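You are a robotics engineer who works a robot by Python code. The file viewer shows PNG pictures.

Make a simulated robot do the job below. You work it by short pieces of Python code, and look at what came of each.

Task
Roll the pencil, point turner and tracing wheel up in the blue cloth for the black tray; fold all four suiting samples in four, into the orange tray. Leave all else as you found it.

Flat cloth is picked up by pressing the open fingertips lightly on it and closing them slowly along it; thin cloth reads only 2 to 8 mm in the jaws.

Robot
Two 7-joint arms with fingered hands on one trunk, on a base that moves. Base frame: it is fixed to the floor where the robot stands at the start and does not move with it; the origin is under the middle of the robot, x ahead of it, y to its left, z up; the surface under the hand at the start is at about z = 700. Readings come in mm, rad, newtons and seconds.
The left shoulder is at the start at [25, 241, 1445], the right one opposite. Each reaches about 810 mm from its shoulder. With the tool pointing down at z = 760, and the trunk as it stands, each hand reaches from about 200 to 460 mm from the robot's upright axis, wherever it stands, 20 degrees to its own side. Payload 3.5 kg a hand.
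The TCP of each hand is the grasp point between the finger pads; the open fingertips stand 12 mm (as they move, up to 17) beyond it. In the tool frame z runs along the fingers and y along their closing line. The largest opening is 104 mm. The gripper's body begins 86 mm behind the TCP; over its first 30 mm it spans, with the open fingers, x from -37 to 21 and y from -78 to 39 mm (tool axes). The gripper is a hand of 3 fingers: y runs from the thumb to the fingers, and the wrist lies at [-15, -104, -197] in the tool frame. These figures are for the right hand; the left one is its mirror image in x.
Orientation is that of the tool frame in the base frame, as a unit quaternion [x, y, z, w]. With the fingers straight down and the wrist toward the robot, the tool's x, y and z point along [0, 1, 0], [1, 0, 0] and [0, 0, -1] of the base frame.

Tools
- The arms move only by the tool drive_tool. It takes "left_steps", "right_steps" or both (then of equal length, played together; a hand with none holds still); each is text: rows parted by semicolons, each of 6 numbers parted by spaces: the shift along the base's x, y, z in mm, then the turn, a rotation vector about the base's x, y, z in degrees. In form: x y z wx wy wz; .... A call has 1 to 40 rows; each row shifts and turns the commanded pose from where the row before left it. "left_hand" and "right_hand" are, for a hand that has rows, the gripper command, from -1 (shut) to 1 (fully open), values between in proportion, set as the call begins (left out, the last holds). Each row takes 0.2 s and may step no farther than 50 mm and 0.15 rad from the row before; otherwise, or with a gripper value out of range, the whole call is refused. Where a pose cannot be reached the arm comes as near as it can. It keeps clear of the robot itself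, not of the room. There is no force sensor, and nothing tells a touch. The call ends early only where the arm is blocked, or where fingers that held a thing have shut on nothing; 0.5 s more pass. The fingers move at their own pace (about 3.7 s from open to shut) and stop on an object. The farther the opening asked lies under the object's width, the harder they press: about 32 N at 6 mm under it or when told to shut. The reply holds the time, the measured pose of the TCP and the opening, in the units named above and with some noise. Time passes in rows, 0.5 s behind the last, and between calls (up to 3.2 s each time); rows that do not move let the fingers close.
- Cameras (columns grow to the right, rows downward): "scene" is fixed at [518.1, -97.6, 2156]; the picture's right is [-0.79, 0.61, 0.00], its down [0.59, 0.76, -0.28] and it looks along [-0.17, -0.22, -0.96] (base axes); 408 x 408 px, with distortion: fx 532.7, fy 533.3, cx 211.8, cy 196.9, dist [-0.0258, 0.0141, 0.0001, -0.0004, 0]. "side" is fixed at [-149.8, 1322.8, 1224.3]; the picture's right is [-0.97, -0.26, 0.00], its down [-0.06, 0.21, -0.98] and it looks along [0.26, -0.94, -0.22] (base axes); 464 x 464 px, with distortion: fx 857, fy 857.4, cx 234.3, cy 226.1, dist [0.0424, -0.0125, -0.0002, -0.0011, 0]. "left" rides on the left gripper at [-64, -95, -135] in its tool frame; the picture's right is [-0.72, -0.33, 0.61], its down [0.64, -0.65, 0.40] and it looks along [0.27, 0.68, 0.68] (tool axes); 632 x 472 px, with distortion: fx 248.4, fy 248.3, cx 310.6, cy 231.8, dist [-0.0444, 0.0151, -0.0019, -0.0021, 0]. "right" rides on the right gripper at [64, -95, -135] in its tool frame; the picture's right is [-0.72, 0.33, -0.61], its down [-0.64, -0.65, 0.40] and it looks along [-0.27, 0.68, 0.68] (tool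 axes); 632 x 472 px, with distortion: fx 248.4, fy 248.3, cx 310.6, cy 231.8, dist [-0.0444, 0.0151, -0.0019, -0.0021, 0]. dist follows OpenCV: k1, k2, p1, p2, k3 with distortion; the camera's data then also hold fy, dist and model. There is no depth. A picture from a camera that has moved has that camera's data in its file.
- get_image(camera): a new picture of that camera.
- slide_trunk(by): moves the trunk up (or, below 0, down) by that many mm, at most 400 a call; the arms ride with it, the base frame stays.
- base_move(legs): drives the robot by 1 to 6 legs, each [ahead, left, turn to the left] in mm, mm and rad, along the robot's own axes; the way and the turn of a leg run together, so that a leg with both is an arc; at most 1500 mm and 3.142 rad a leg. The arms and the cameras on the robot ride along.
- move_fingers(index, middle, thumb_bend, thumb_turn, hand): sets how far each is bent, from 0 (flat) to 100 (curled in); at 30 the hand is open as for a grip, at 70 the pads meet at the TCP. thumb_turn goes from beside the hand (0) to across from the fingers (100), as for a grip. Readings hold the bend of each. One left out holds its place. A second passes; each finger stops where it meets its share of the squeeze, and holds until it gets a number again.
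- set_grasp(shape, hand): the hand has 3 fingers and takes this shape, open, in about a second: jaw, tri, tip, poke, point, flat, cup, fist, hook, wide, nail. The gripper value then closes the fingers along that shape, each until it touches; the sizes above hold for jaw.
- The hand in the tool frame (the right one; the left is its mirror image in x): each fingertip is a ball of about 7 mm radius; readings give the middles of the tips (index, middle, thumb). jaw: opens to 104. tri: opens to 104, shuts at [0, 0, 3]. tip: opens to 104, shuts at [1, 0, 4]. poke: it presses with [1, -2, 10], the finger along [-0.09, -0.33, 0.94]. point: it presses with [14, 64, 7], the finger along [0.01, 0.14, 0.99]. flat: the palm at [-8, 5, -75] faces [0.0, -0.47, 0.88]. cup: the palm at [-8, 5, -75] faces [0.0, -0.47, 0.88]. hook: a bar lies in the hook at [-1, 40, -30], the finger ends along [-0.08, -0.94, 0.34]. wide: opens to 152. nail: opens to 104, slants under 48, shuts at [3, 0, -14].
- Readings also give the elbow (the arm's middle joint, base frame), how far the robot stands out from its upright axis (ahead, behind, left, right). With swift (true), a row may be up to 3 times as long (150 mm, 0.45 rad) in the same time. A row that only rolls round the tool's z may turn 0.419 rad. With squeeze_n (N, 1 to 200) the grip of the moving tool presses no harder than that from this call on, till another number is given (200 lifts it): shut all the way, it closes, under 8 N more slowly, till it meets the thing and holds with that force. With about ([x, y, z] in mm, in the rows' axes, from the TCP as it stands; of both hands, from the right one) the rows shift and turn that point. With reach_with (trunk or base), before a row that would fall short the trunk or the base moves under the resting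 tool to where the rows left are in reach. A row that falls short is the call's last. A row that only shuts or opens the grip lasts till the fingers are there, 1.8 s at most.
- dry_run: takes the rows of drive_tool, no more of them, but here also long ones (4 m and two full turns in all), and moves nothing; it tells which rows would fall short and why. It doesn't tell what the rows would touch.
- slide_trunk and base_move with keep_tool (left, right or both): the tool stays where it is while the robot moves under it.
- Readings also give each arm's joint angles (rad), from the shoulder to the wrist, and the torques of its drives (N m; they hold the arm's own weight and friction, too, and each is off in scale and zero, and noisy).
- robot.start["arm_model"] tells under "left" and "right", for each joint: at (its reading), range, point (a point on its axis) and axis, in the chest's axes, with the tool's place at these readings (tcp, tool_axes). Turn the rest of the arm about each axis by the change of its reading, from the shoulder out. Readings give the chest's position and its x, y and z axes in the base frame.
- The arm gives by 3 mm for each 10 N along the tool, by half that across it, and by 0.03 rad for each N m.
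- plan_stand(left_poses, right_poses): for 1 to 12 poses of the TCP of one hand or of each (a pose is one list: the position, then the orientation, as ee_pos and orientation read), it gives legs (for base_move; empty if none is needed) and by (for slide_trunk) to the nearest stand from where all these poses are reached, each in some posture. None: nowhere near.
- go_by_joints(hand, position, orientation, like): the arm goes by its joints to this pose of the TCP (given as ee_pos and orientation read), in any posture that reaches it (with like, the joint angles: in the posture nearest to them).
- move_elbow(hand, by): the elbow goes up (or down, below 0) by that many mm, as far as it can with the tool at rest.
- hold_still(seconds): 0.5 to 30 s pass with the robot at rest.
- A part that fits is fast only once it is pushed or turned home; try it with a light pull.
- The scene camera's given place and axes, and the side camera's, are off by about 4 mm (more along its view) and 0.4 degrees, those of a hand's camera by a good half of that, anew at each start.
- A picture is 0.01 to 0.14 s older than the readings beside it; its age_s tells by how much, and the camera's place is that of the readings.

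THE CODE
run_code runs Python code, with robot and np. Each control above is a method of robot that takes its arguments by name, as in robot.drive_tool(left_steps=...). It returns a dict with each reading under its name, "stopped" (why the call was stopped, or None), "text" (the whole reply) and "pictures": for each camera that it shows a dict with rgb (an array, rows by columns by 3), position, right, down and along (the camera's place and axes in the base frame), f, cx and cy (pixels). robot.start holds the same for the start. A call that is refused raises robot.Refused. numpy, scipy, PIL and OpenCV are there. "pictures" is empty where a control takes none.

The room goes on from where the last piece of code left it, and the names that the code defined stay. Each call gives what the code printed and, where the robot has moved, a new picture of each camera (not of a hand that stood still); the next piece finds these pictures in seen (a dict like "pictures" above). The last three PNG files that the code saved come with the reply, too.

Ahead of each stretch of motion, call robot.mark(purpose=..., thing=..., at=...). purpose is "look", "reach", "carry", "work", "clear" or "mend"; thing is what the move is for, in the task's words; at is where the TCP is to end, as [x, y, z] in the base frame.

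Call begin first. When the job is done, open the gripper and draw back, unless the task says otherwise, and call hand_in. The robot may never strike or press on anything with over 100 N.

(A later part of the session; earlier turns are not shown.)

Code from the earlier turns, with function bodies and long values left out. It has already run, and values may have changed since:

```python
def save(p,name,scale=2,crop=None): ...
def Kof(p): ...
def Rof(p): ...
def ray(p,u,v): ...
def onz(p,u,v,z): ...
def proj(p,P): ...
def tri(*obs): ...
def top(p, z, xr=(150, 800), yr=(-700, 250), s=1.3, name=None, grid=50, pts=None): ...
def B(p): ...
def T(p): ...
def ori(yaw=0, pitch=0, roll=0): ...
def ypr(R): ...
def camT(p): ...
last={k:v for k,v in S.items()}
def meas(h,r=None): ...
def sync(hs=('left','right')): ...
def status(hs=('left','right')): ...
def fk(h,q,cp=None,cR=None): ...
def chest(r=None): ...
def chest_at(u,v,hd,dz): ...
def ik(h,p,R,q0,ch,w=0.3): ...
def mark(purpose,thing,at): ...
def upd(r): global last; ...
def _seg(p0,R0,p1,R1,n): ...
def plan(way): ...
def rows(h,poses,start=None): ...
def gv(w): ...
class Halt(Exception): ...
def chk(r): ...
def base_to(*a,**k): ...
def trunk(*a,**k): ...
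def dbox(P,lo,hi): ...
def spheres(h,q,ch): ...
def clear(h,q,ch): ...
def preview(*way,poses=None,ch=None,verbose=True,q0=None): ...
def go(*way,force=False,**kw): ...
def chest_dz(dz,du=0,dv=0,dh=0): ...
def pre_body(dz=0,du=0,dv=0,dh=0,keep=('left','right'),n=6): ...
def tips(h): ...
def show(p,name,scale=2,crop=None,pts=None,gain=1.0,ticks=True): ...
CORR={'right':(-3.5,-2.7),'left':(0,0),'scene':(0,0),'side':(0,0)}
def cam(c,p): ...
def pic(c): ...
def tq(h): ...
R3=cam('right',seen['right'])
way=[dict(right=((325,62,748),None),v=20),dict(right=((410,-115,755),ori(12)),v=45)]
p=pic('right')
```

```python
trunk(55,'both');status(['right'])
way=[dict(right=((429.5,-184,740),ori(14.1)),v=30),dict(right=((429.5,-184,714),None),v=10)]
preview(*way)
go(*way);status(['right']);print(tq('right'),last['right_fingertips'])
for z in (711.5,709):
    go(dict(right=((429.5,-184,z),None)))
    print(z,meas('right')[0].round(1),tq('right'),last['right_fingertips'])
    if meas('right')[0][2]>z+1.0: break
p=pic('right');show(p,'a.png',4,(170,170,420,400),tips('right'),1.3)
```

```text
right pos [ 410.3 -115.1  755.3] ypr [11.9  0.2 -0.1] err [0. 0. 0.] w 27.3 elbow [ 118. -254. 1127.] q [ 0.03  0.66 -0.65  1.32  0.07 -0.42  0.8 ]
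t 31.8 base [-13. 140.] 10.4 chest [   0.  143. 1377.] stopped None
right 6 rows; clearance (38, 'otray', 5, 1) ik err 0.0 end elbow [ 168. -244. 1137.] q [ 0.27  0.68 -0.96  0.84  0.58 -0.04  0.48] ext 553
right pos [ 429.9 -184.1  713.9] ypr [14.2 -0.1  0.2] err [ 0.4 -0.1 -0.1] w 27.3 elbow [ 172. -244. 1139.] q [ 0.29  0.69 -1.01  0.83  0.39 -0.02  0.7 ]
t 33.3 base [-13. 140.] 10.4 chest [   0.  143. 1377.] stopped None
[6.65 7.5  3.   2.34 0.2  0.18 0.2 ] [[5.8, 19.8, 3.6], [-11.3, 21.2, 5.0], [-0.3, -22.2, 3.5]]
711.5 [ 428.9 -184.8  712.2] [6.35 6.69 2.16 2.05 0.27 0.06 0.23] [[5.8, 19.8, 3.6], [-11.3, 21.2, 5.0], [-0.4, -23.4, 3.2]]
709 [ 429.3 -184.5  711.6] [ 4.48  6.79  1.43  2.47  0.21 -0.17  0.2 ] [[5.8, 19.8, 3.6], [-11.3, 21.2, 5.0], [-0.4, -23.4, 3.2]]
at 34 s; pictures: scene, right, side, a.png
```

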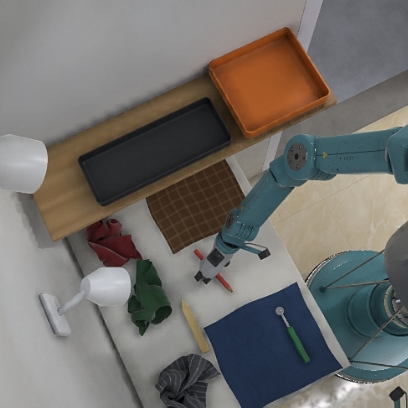

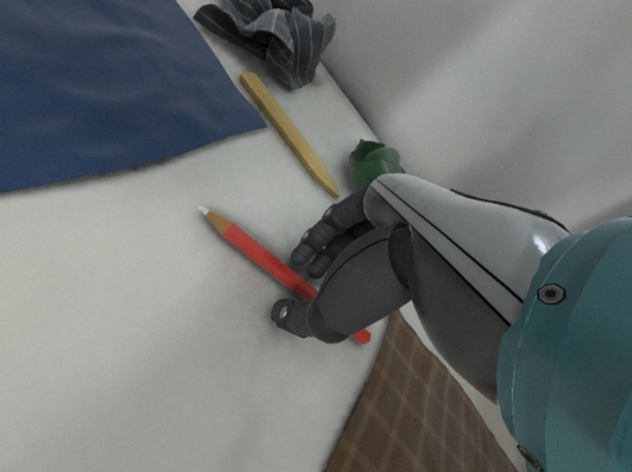

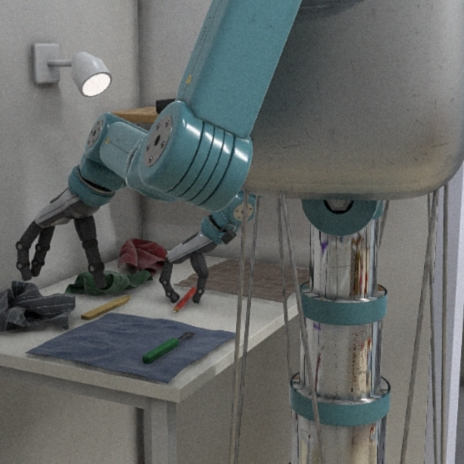

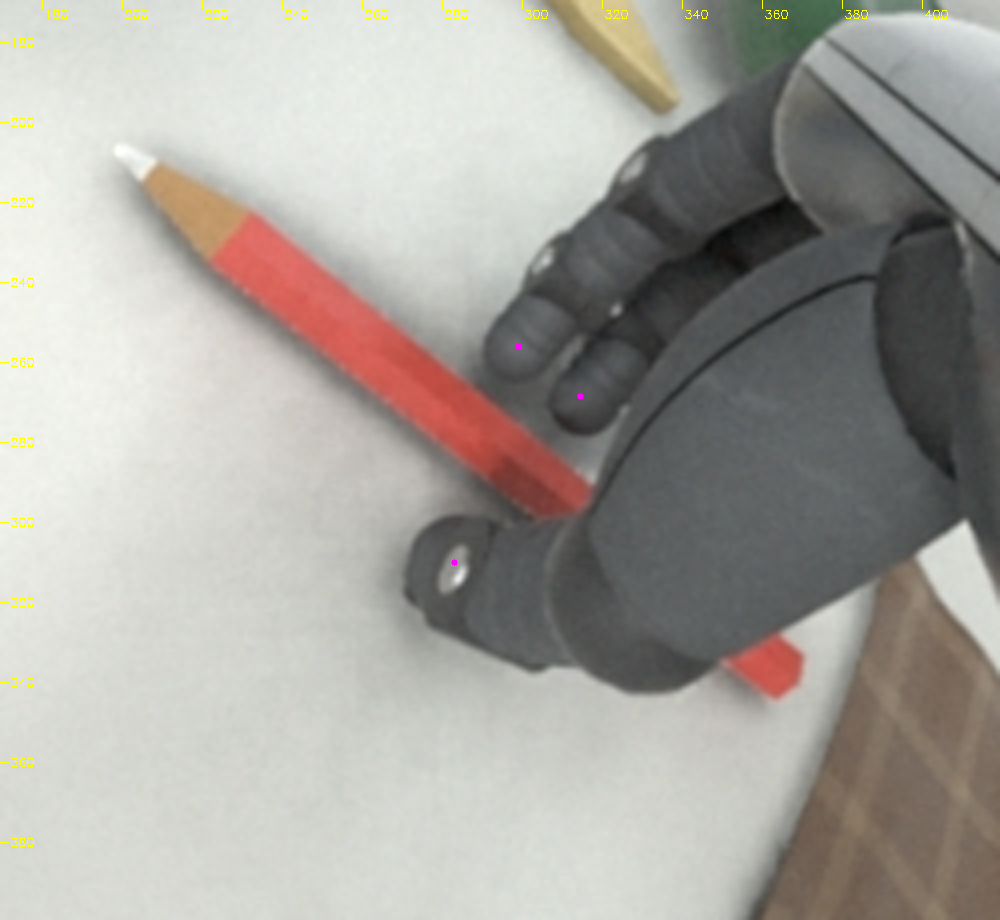

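```python
ZT=700.5
go(dict(right=((429.5,-184,712),None),n=5),R=0,squeeze_n=10)
print(meas('right')[0].round(1),tq('right'),last['right_fingertips'],last['right_width'])
mark('carry','pencil',[338,64,724])
go(dict(right=((429.5,-184,728),None),v=8),dict(right=((415,-150,755),ori(10)),v=30))
print(meas('right')[0].round(1),tq('right'),last['right_fingertips'],last['right_width'])
p=pic('right');show(p,'a.png',4,(170,170,420,400),tips('right'),1.3)
s=pic('scene');top(s,710,xr=(220,560),yr=(-100,220),s=3,name='b.png',grid=20)
```

```text
[ 429.3 -184.2  712.4] [6.14 8.12 2.18 2.65 0.22 0.11 0.18] [[5.2, 10.4, 2.6], [-11.0, 12.1, 4.1], [-0.5, -10.8, 1.7]] 10.5
!! t: 37.5
left_ee_pos: [398.3, 243.1, 890.2]
left_orientation: [0.767, 0.641, -0.001, 0.002]
left_width: 103.7
left_shape: jaw
left_bend: [30.0, 30.0, 30.0, 97.0]
left_fingertips: [[-5.4, 57.9, 2.8], [10.5, 59.2, 4.1], [-0.4, -59.0, 1.5]]
left_joint angles: [0.243, 0.454, -0.915, 1.84, -0.026, -1.14, 0.852]
left_joint torques: [6.34, 0.69, 2.5, 5.0, -0.34, 0.38, 0.06]
left_elbow: [121.0, 493.0, 1105.0]
right_ee_pos: [380.7, -223.3, 755.5]
right_orientation: [0.71, 0.705, -0.001, -0.002]
right_width: 0.0
right_shape: jaw
right_bend: [70.0, 71.0, 70.0, 100.0]
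right_fingertips: [[6.2, 6.7, 3.3], [-
left pos [347.9 311.  890.2] ypr [ 0.2  0.1 -0.2] err [0.2 0.2 0.5] w 103.7 elbow [  30.  507. 1105.] q [ 0.24  0.45 -0.92  1.84 -0.03 -1.14  0.85]
right pos [ 414.8 -150.9  755.5] ypr [10.  -0.2  0.1] err [-0.2 -0.9  0.5] w 0.0 elbow [ 119. -265. 1136.] q [ 0.03  0.7  -0.63  1.27  0.18 -0.36  0.74]
t 37.5 base [-13. 140.] 10.4 chest [   0.  143. 1377.] stopped stopped in row 4 (right hand): the held thing left the tool; the commanded pose is now the measured one
Traceback (most recent call last):
  File "code19", line 6, in <module>
    go(dict(right=((429.5,-184,728),None),v=8),dict(right=((415,-150,755),ori(10)),v=30))
    ~~^^^^^^^^^^^^^^^^^^^^^^^^^^^^^^^^^^^^^^^^^^^^^^^^^^^^^^^^^^^^^^^^^^^^^^^^^^^^^^^^^^^
  File "code7", line 44, in go
    if r['stopped'] or 'fell short' in r['text'] or 'falls short' in r['text']: raise Halt(r['stopped'] or 'short')
                                                                                ^^^^^^^^^^^^^^^^^^^^^^^^^^^^^^^^^^^
Halt: stopped in row 4 (right hand): the held thing left the tool; the commanded pose is now the measured one
at 38 s; pictures: scene, right, side
```

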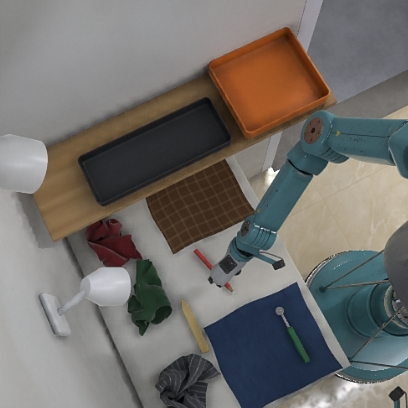

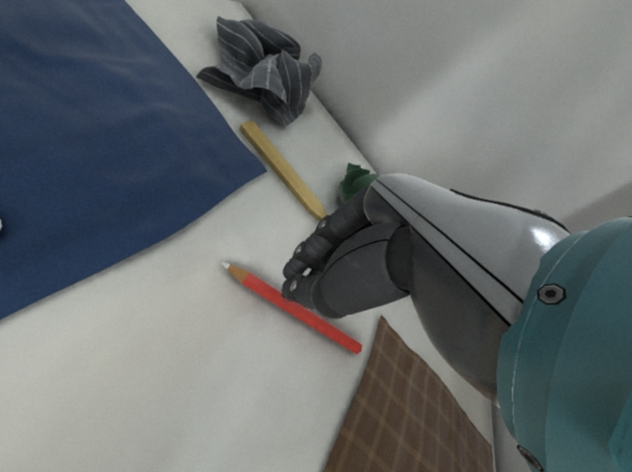

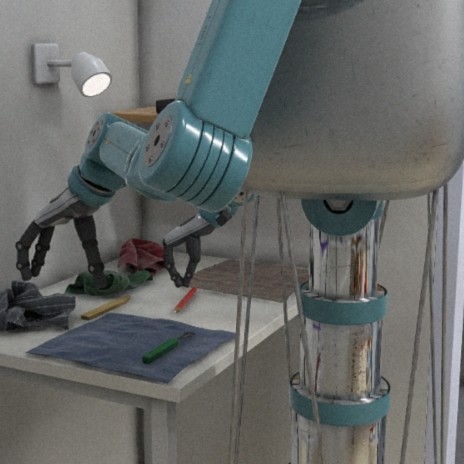

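```python
p=cam('right',seen['right'])
a=onz(p,221,262,705.5);b=onz(p,360,349,705.5);print(a,b,(a+b)/2,np.degrees(np.arctan2(b[0]-a[0],a[1]-b[1])))
mark('mend','pencil',[430,-184,700])
upd(robot.set_grasp(shape='nail',hand='right'));print(last['right_fingertips'],last['right_width'])
go(dict(right=((429.5,-184,735),ori(14.1)),n=8),R=22,squeeze_n=200);status(['right']);print(last['right_fingertips'],last['right_bend'])
p=pic('right');show(p,'a.png',4,(170,170,420,400),tips('right'),1.3);print(tips('right').round(1))
d=pic('side');show(d,'b.png',6,(130,220,250,330),tips('right'),1.3)
```

```text
[ 408.23729363 -106.87892621  705.5       ] [ 449.97653112 -265.61639346  705.5       ] [ 429.10691238 -186.24765984  705.5       ] 14.732159075111747
[[1.2, 55.2, 3.5], [-8.0, -4.8, -44.1], [-0.7, -56.1, 2.5]] 92.6
right pos [ 430.3 -183.9  735. ] ypr [14.2 -0.1  0.2] err [0.8 0.1 0. ] w 21.3 elbow [ 159. -265. 1148.] q [ 0.22  0.75 -0.92  1.    0.41 -0.12  0.66]
t 40.6 base [-13. 140.] 10.4 chest [   0.  143. 1377.] stopped None
[[3.2, 16.0, -13.9], [-8.9, -3.0, -48.1], [1.2, -17.6, -14.5]] [73.0, 93.0, 50.0, 100.0]
[[ 445.  -176.9  748.9]
 [ 429.6 -193.4  783.1]
 [ 412.9 -187.1  749.5]]
at 41 s; pictures: scene, right, side, a.png, b.png
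```

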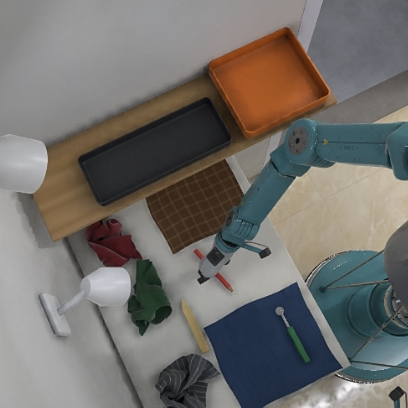

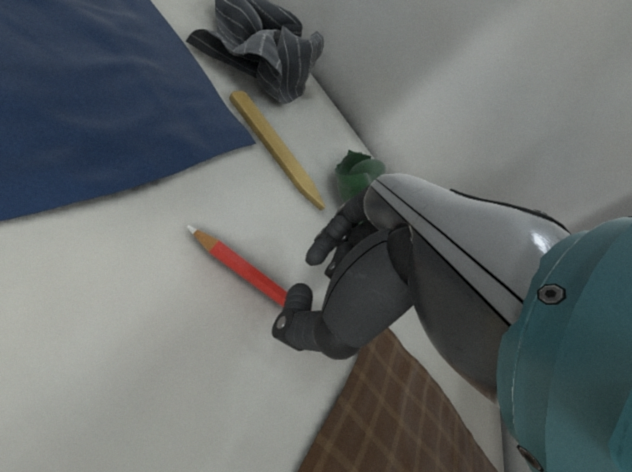

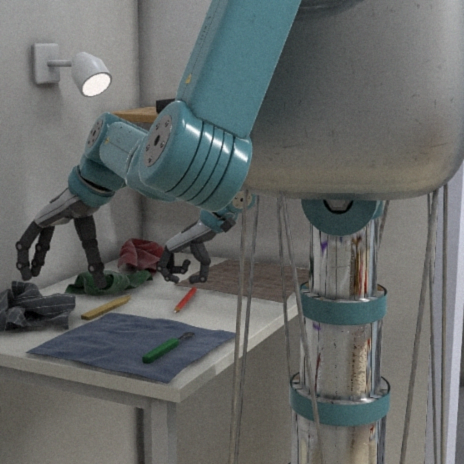

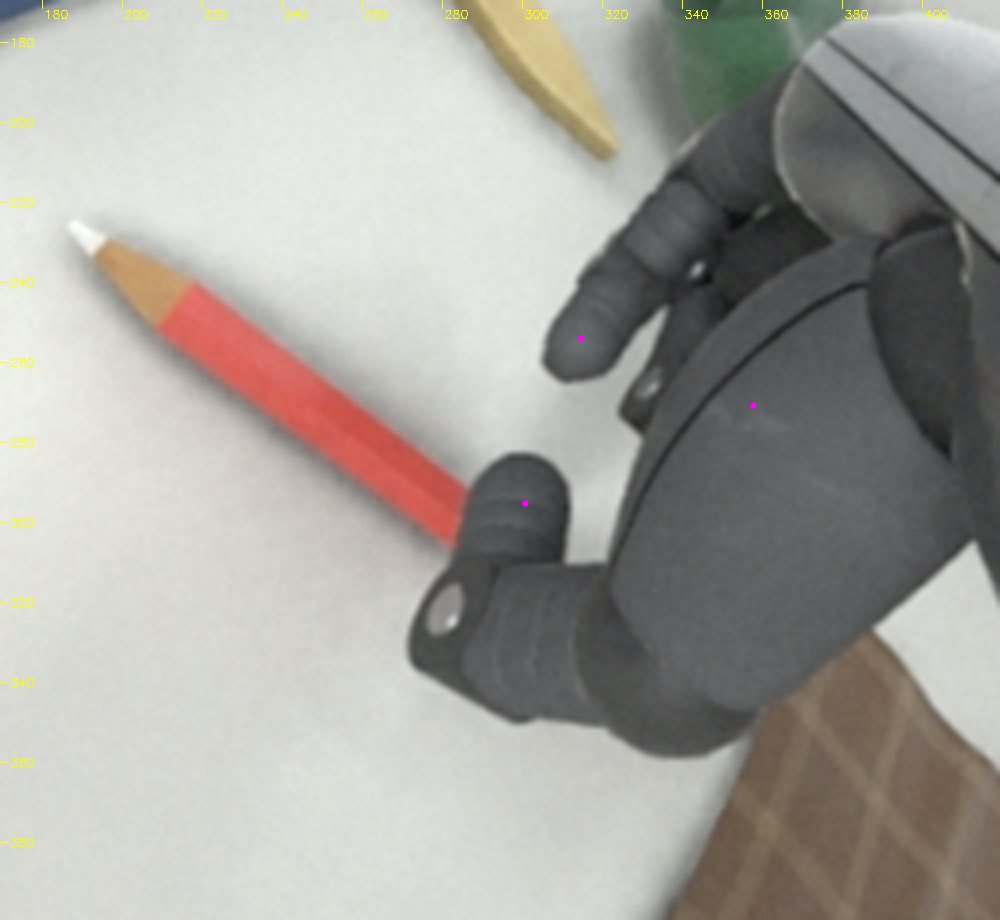

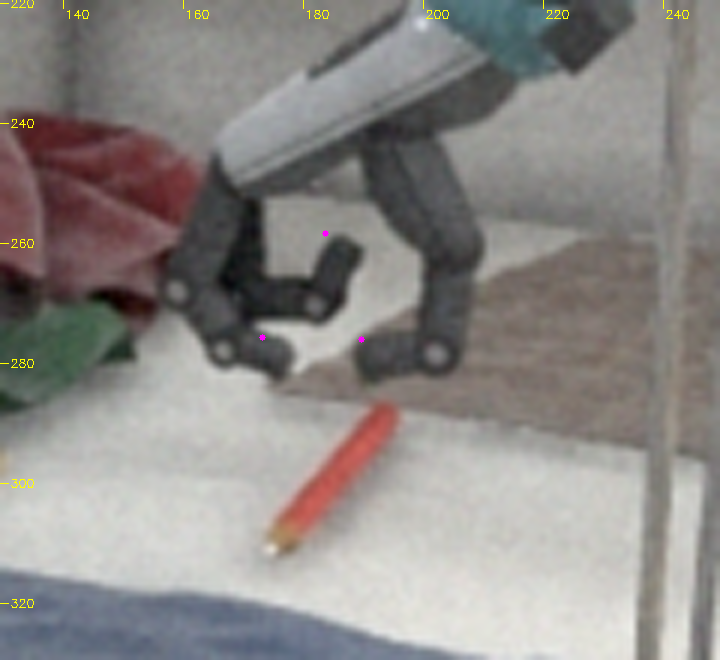

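```python
CORR['side']=(2.3,3.3)
go(dict(right=((430.5,-187,697),ori(14.5)),v=12));print(meas('right')[0].round(1),tq('right'))
for z in (694,692):
    go(dict(right=((430.5,-187,z),None)))
    print(z,meas('right')[0].round(1),tq('right'),last['right_fingertips'])
    if meas('right')[0][2]>z+0.9: break
go(dict(right=(None,None),n=2),R=0,squeeze_n=5)
print(meas('right')[0].round(1),tq('right'),last['right_fingertips'],last['right_width'])
mark('carry','pencil',[338,64,712])
go(dict(right=((430.5,-187,718),None),v=8))
print(meas('right')[0].round(1),tq('right'),last['right_fingertips'],last['right_width'])
p=pic('right');show(p,'a.png',4,(170,170,420,400),tips('right'),1.3)
s=pic('scene');top(s,710,xr=(220,560),yr=(-100,220),s=3,name='b.png',grid=20)
d=pic('side');show(d,'c.png',6,(120,250,250,380),tips('right'),1.3)
```

```text
[ 430.9 -186.2  697. ] [7.16 7.99 1.98 1.59 0.29 0.22 0.23]
694 [ 430.3 -187.4  694. ] [7.48 6.97 1.94 1.44 0.25 0.35 0.19] [[2.3, 18.1, -13.7], [-8.1, -2.7, -46.8], [2.1, -19.2, -14.7]]
692 [ 430.8 -186.7  692.7] [6.85 6.12 1.39 1.24 0.23 0.16 0.18] [[2.3, 18.1, -13.7], [-8.1, -2.7, -46.8], [2.1, -19.2, -14.7]]
[ 431.  -186.3  692.6] [ 5.47  7.47  1.43  1.62  0.17 -0.14  0.17] [[3.3, 10.4, -14.0], [-7.5, -2.4, -54.1], [3.1, -13.4, -16.0]] 8.6
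[ 430.3 -186.9  717.2] [7.04 8.41 2.64 2.01 0.26 0.38 0.25] [[4.4, 9.0, -13.6], [-8.4, -3.1, -57.4], [2.8, -13.3, -14.9]] 6.5
at 46 s; pictures: scene, right, side, a.png, b.png, c.png
```

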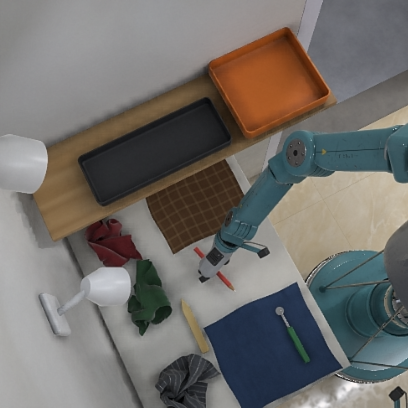

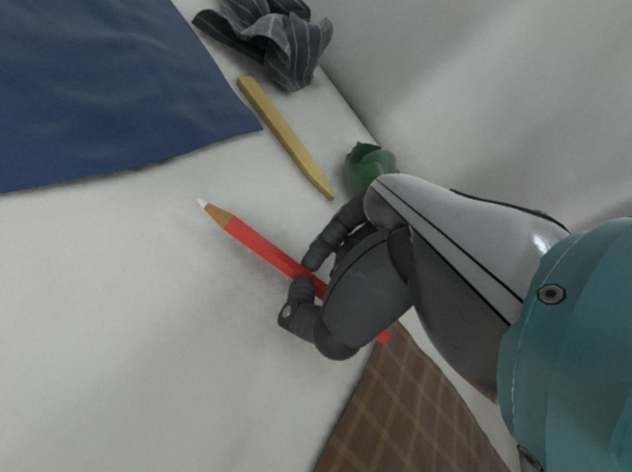

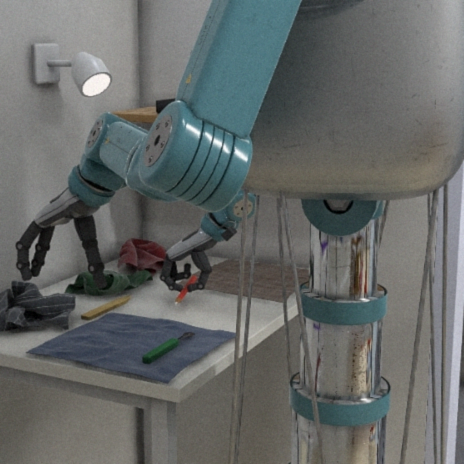

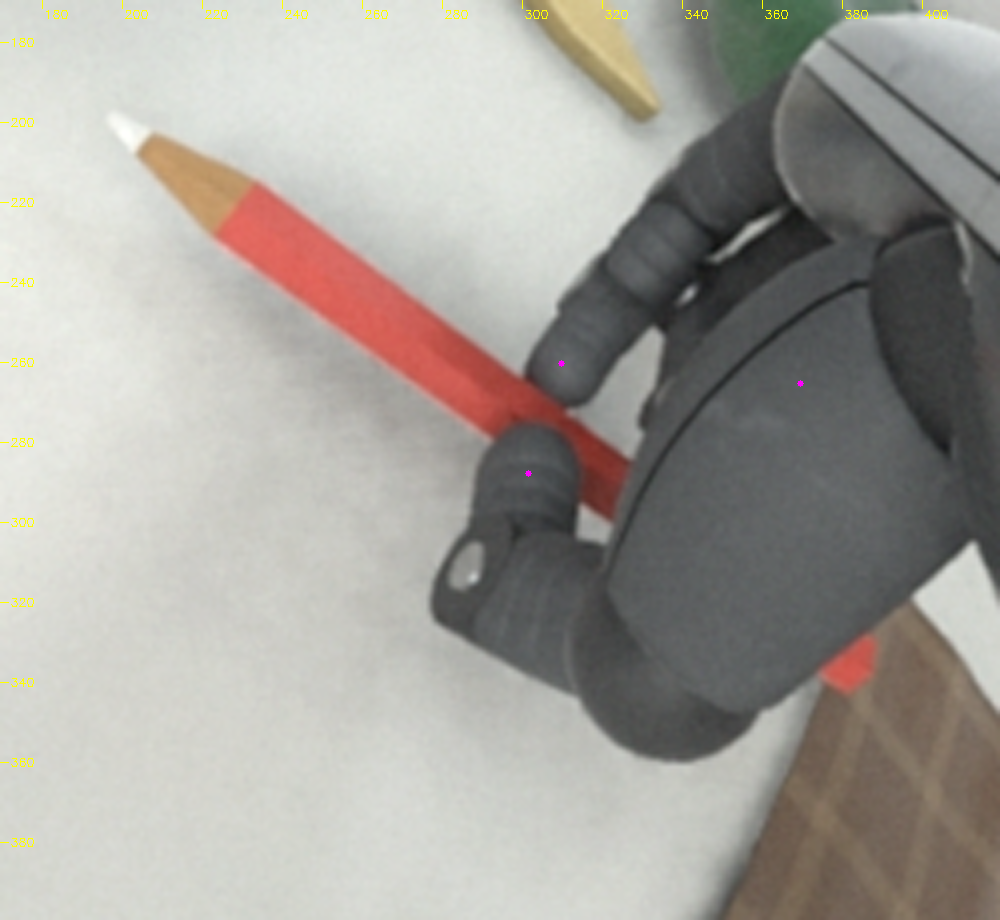

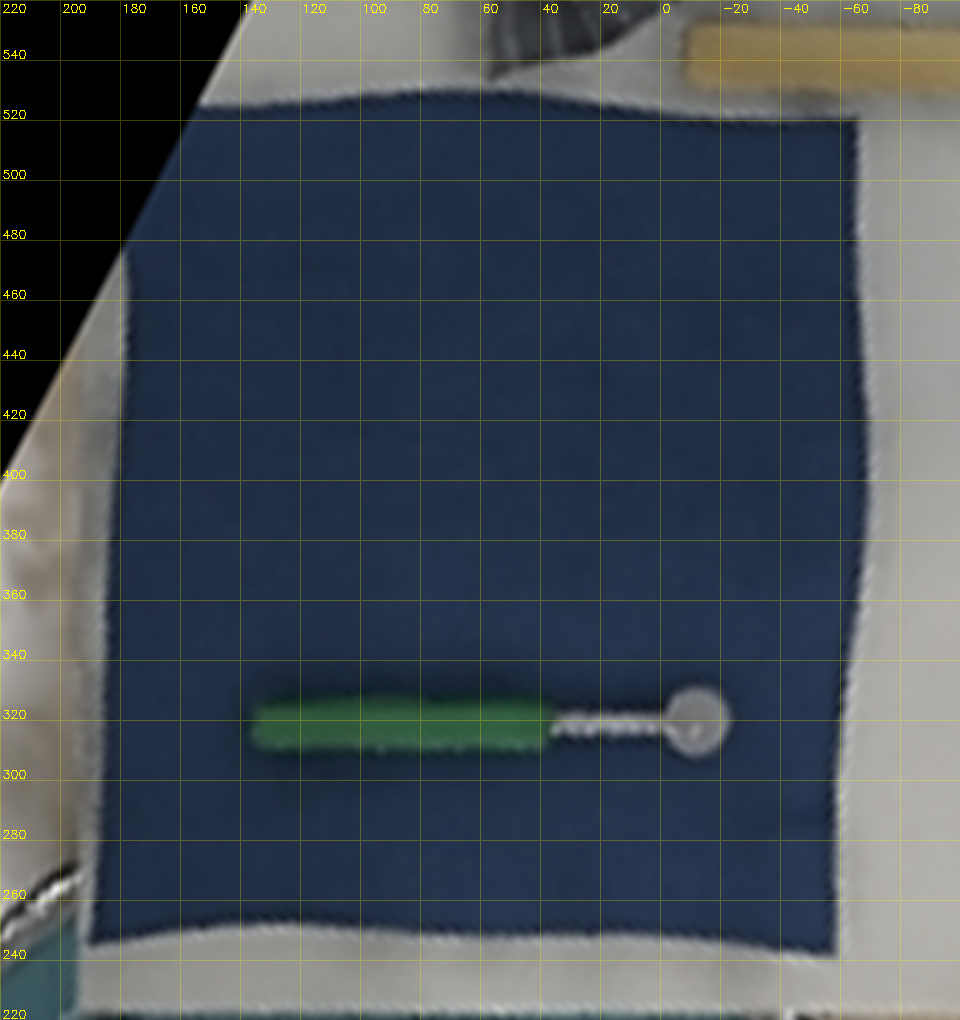

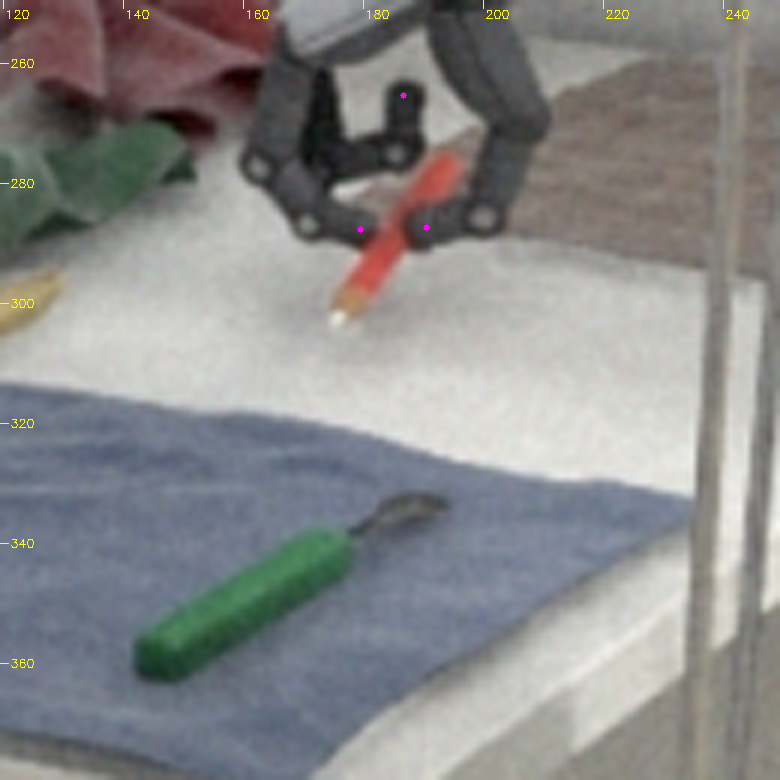

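```python
way=[dict(right=((420,-150,740),ori(12)),v=25),dict(right=((350,40,740),ori(1)),v=35),dict(right=((339,60,728),ori(0)),v=15),dict(right=((339,60,712),None),v=8)]
preview(*way)
go(*way);status(['right']);print(last['right_fingertips'])
p=pic('right');show(p,'a.png',4,(170,170,420,400),tips('right'),1.5)
d=pic('side');show(d,'c.png',6,(120,280,250,400),tips('right'),1.3)
```

```text
right 12 rows; clearance (40, 'otray', 5, 1) ik err 0.0 end elbow [ 130. -145. 1086.] q [ 0.17  0.31 -1.1   1.17 -0.49 -0.84  1.62] ext 515
right pos [338.9  59.6 711.9] ypr [ 0.1  0.1 -0.1] err [-0.1 -0.4 -0.1] w 6.5 elbow [  63. -102. 1073.] q [-0.06  0.09 -0.54  1.17 -0.68 -0.65  1.2 ]
t 48.6 base [-13. 140.] 10.4 chest [   0.  143. 1377.] stopped None
[[4.4, 9.0, -13.6], [-8.4, -3.1, -57.4], [2.8, -13.3, -14.9]]
at 49 s; pictures: scene, right, side, a.png, c.png
```

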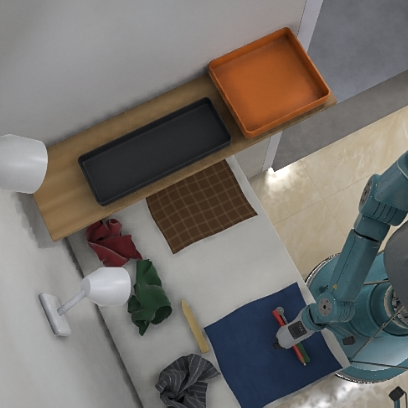

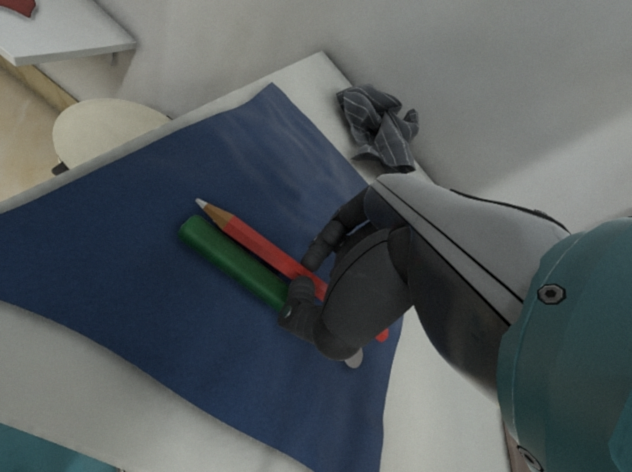

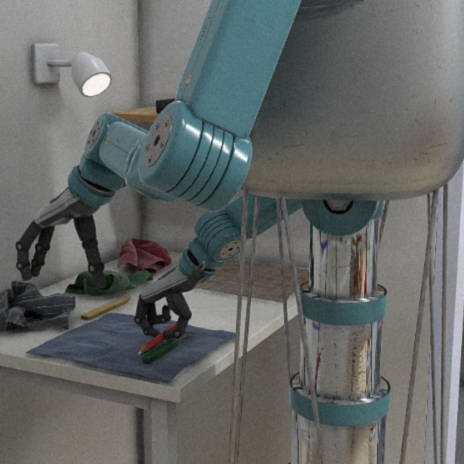

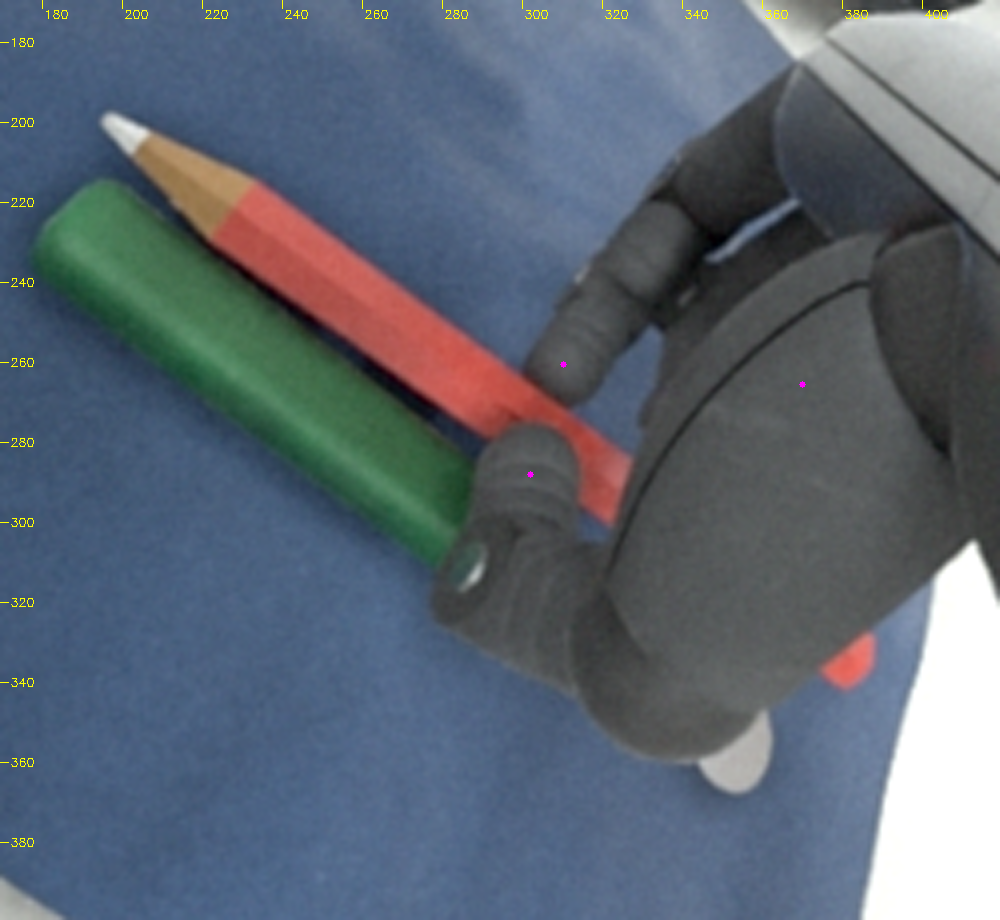

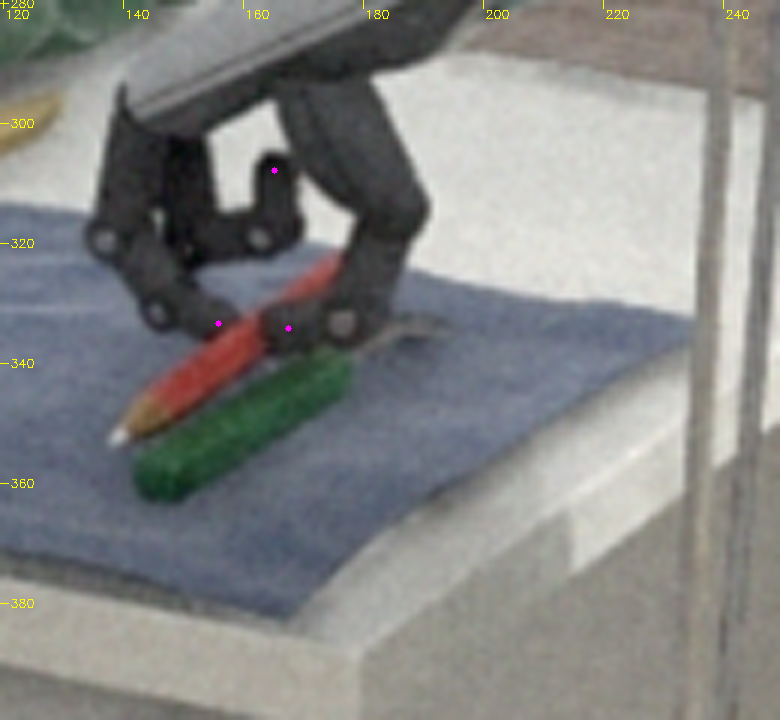

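```python
go(dict(right=((338,60,711),ori(-1)),n=3),R=20,squeeze_n=200)
mark('reach','point turner',[545,-80,693])
go(dict(right=((338,60,735),None),v=20),dict(right=((450,-25,750),ori(-1)),v=45),dict(right=((515,-72,745),ori(-1)),v=40),R=33);status(['right'])
q0,ch=pre_body(-70)
trunk(-70,'both');status(['right'])
go(dict(right=((545,-80,725),ori(-1)),v=25));status(['right']);print(last['right_fingertips'])
p=pic('right');top(p,706,xr=(480,600),yr=(-180,20),s=5,name='a.png',grid=20)
s=pic('scene');top(s,710,xr=(220,560),yr=(-100,220),s=3,name='b.png',grid=20)
```

```text
right pos [515.3 -72.3 744.8] ypr [-0.9  0.2  0. ] err [ 0.3 -0.3 -0.2] w 32.7 elbow [ 198. -152. 1112.] q [ 0.38  0.34 -0.6   0.81  0.02 -0.45  0.82]
t 52.0 base [-13. 140.] 10.4 chest [1.000e+00 1.430e+02 1.377e+03] stopped None
left clearance (271, 'table', 14) err 0.0 elbow [  31.  501. 1033.] tcp [348. 311. 890.] q [ 0.23  0.43 -0.79  2.05  0.03 -1.37  0.72]
right clearance (82, 'shelf', 5) err 0.0 elbow [ 177. -198. 1047.] tcp [515. -72. 745.] q [ 0.28  0.49 -0.56  1.26  0.11 -0.75  0.78]
right pos [514.7 -72.2 745.3] ypr [-0.9  0.1 -0.1] err [0. 0. 0.] w 32.7 elbow [ 179. -204. 1046.] q [ 0.27  0.51 -0.57  1.32  0.09 -0.76  0.81]
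t 53.6 base [-13. 140.] 10.4 chest [  11.  145. 1306.] stopped None
right pos [545.5 -80.2 724.6] ypr [-0.9  0.  -0.2] err [ 0.5 -0.2 -0.4] w 32.7 elbow [ 208. -181. 1050.] q [ 0.4   0.45 -0.6   1.05  0.15 -0.63  0.74]
t 54.4 base [-13. 140.] 10.4 chest [  11.  145. 1307.] stopped None
[[2.4, 23.9, -13.1], [-8.1, -4.0, -47.1], [2.0, -25.2, -15.5]]
at 54 s; pictures: scene, right, side, a.png, b.png
```

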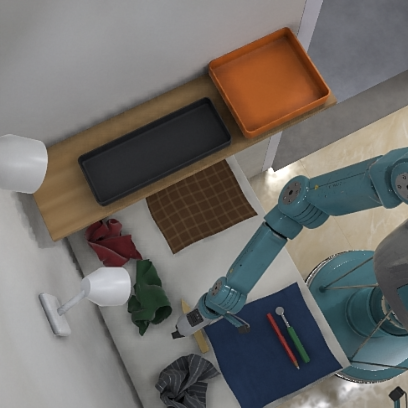

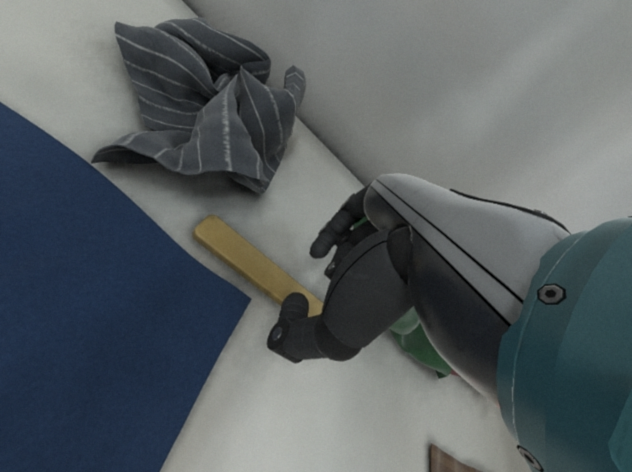

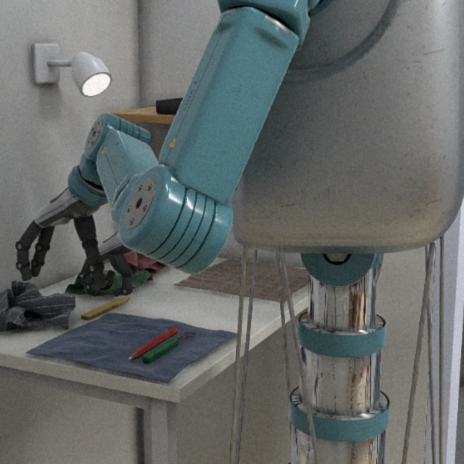

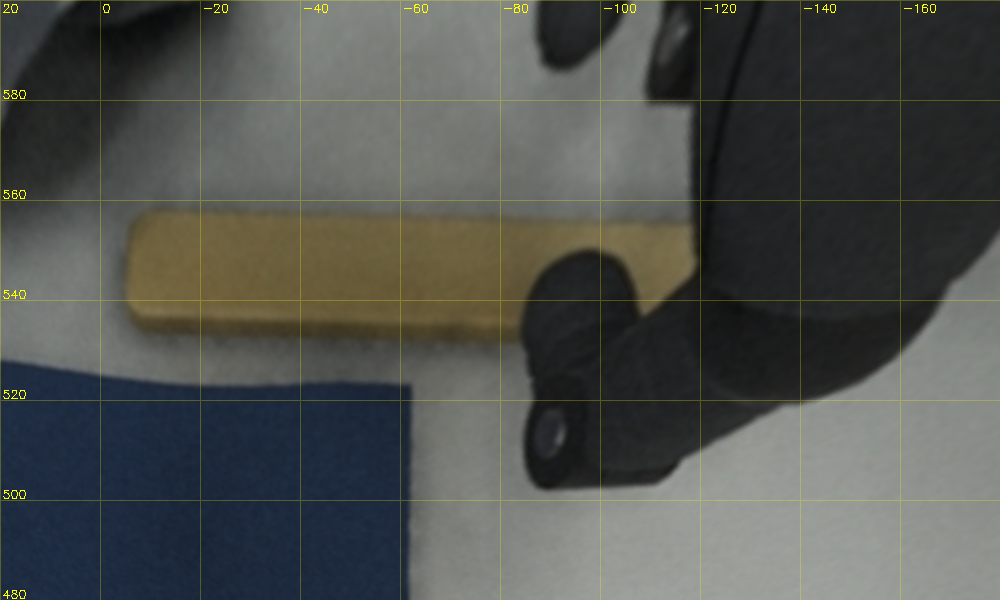

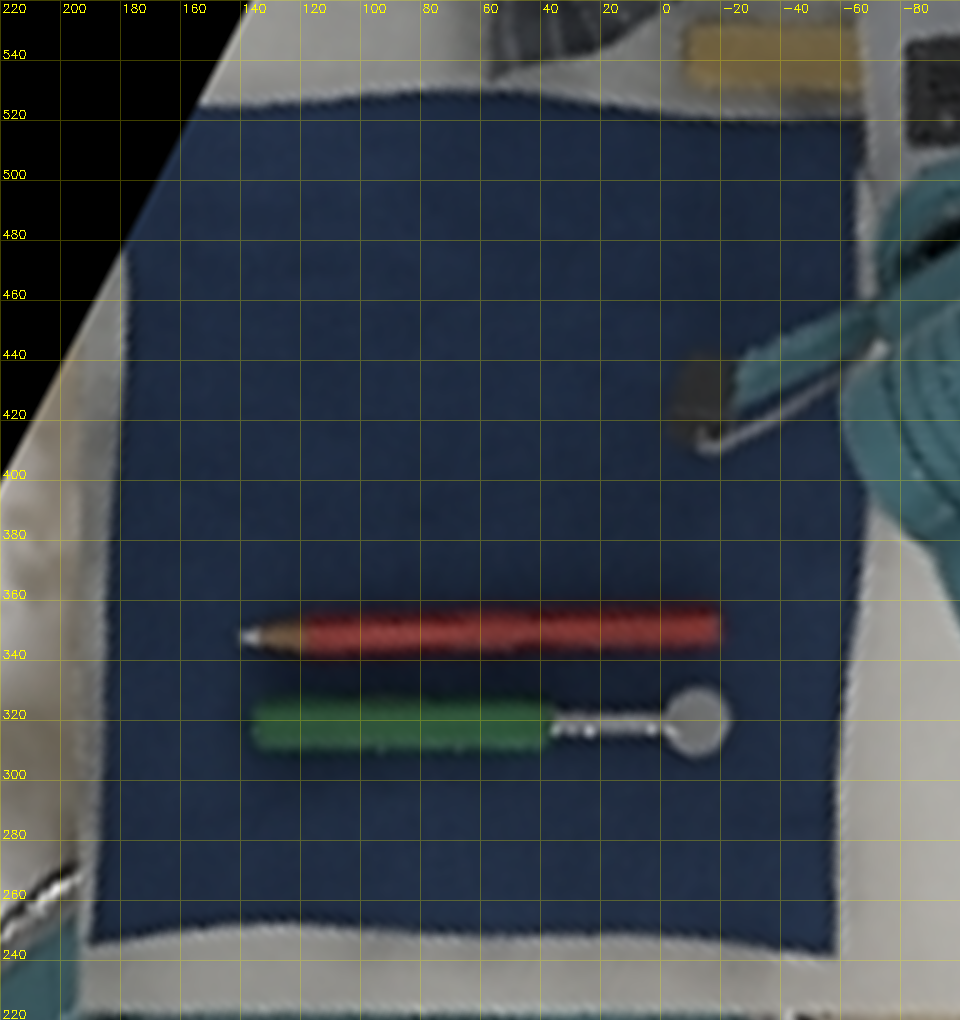

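```python
go(dict(right=((546,-79,696),ori(-1)),v=12));print(meas('right')[0].round(1),tq('right'))
for z in (692.5,690.5):
    go(dict(right=((546,-79,z),None)))
    print(z,meas('right')[0].round(1),tq('right'),last['right_fingertips'])
    if meas('right')[0][2]>z+0.9: break
go(dict(right=(None,None),n=2),R=0,squeeze_n=5)
print(meas('right')[0].round(1),tq('right'),last['right_fingertips'],last['right_width'])
mark('carry','point turner',[330,62,716])
go(dict(right=((546,-79,716),None),v=8))
print(meas('right')[0].round(1),tq('right'),last['right_fingertips'],last['right_width'])
p=pic('right');show(p,'a.png',4,(170,170,420,400),tips('right'),1.3)
d=pic('side');show(d,'c.png',6,(60,240,190,350),tips('right'),1.3)
```

```text
[546.9 -78.5 695.6] [ 9.16  4.35  2.91  5.11 -0.09  0.14  0.24]
692.5 [547.  -78.4 693.4] [8.58 3.47 2.22 4.46 0.08 0.1  0.18] [[2.0, 23.5, -13.8], [-8.1, -4.0, -47.1], [2.0, -25.2, -15.5]]
690.5 [547.5 -78.5 692.7] [ 6.26  3.69  1.48  3.48  0.18 -0.16  0.14] [[1.1, 22.9, -14.0], [-8.1, -4.0, -47.1], [2.0, -25.2, -15.5]]
[547.3 -78.  692.2] [ 6.64  4.31  1.48  3.53  0.17 -0.29  0.14] [[2.7, 16.1, -15.1], [-9.1, -3.6, -52.1], [1.5, -17.8, -14.8]] 19.4
[546.5 -78.5 715.8] [9.86 5.14 2.58 4.95 0.11 0.21 0.11] [[2.9, 15.7, -13.9], [-8.9, -3.0, -57.7], [1.5, -17.8, -14.8]] 18.1
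at 59 s; pictures: scene, right, side, a.png, c.png
```

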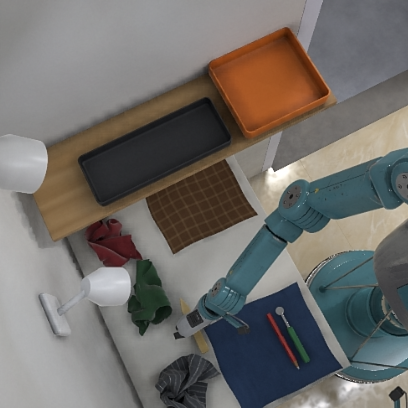

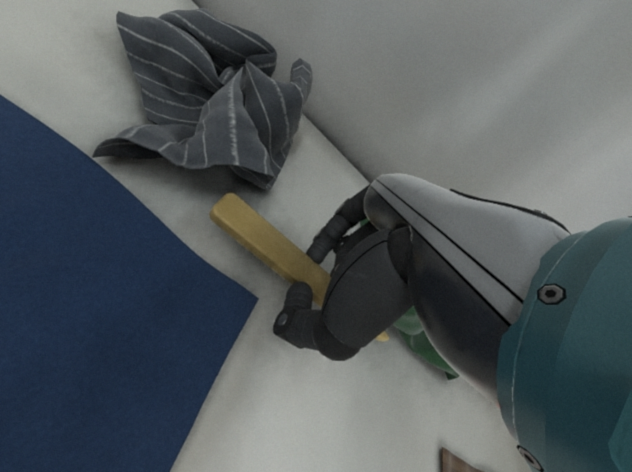

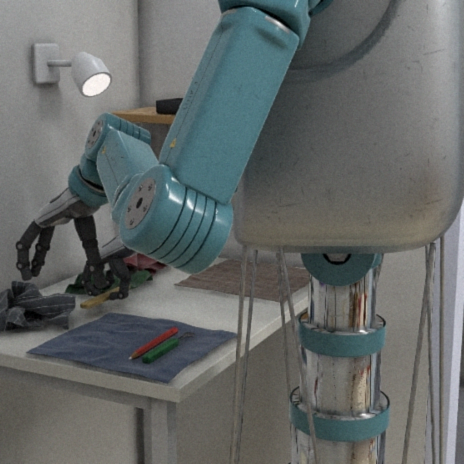

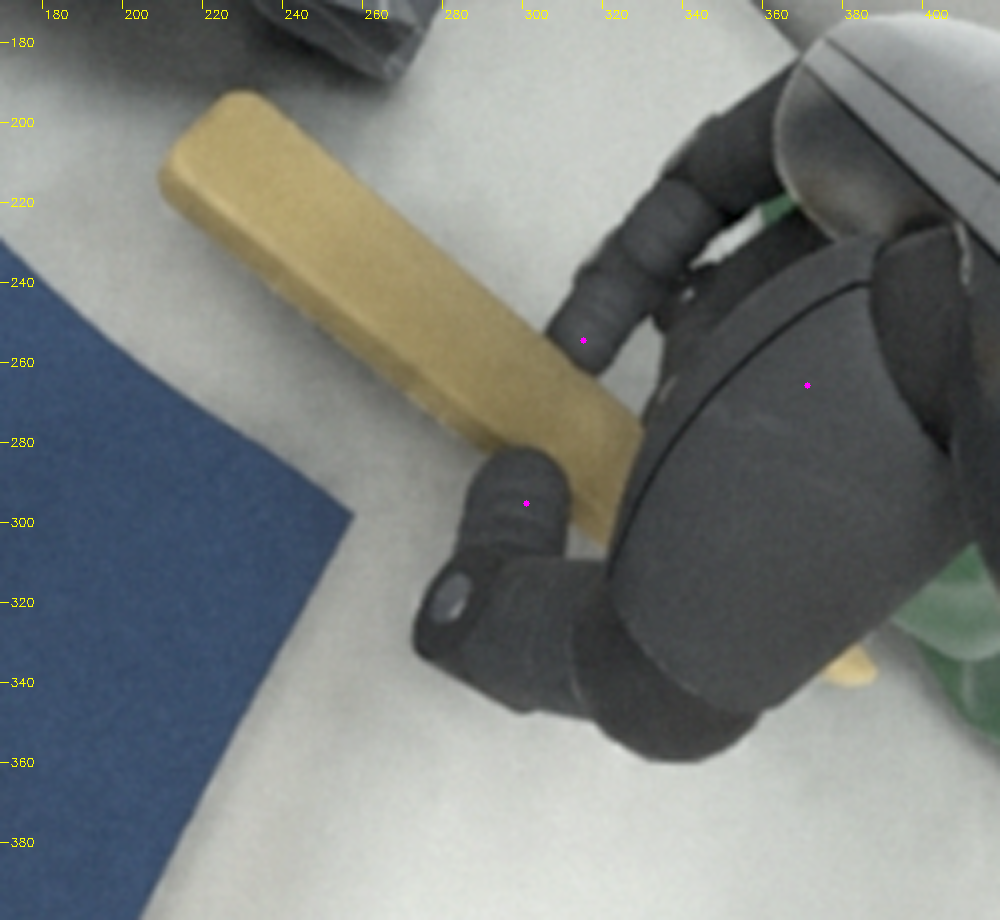

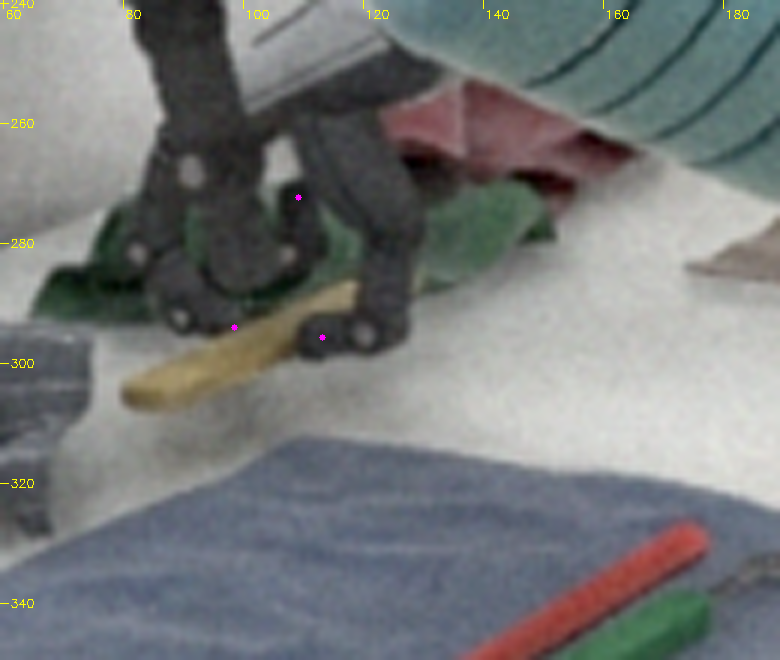

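```python
way=[dict(right=((530,-60,740),ori(0)),v=25),dict(right=((435,50,735),ori(0)),v=35),dict(right=((416,61,715),ori(0)),v=15),dict(right=((410,62,698),None),v=8),dict(right=((384,62,698),None),v=6)]
preview(*way)
go(*way);status(['right']);print(last['right_fingertips'],tq('right'))
p=pic('right');show(p,'a.png',3,(100,150,420,450),tips('right'),1.5);top(p,712,xr=(280,420),yr=(-40,160),s=5,name='b.png',grid=20)
d=pic('side');show(d,'c.png',6,(90,290,220,400),tips('right'),1.3)
```

```text
right 17 rows; clearance (55, 'table', 14, 11) ik err 0.0 end elbow [ 124. -153. 1014.] q [ 0.12  0.32 -0.83  1.42 -0.38 -0.93  1.26] ext 478
right pos [384.3  62.1 698. ] ypr [-0.2 -0.2  0.1] err [0.3 0.1 0. ] w 18.1 elbow [  99. -134. 1007.] q [ 0.04  0.23 -0.66  1.42 -0.42 -0.88  1.1 ]
t 63.1 base [-13. 140.] 10.4 chest [  11.  145. 1307.] stopped None
[[2.9, 15.7, -13.9], [-8.9, -3.0, -57.7], [1.5, -17.8, -14.8]] [ 4.46  1.03  1.43  6.   -0.18  0.05  0.16]
at 63 s; pictures: scene, right, side, a.png, b.png, c.png
```

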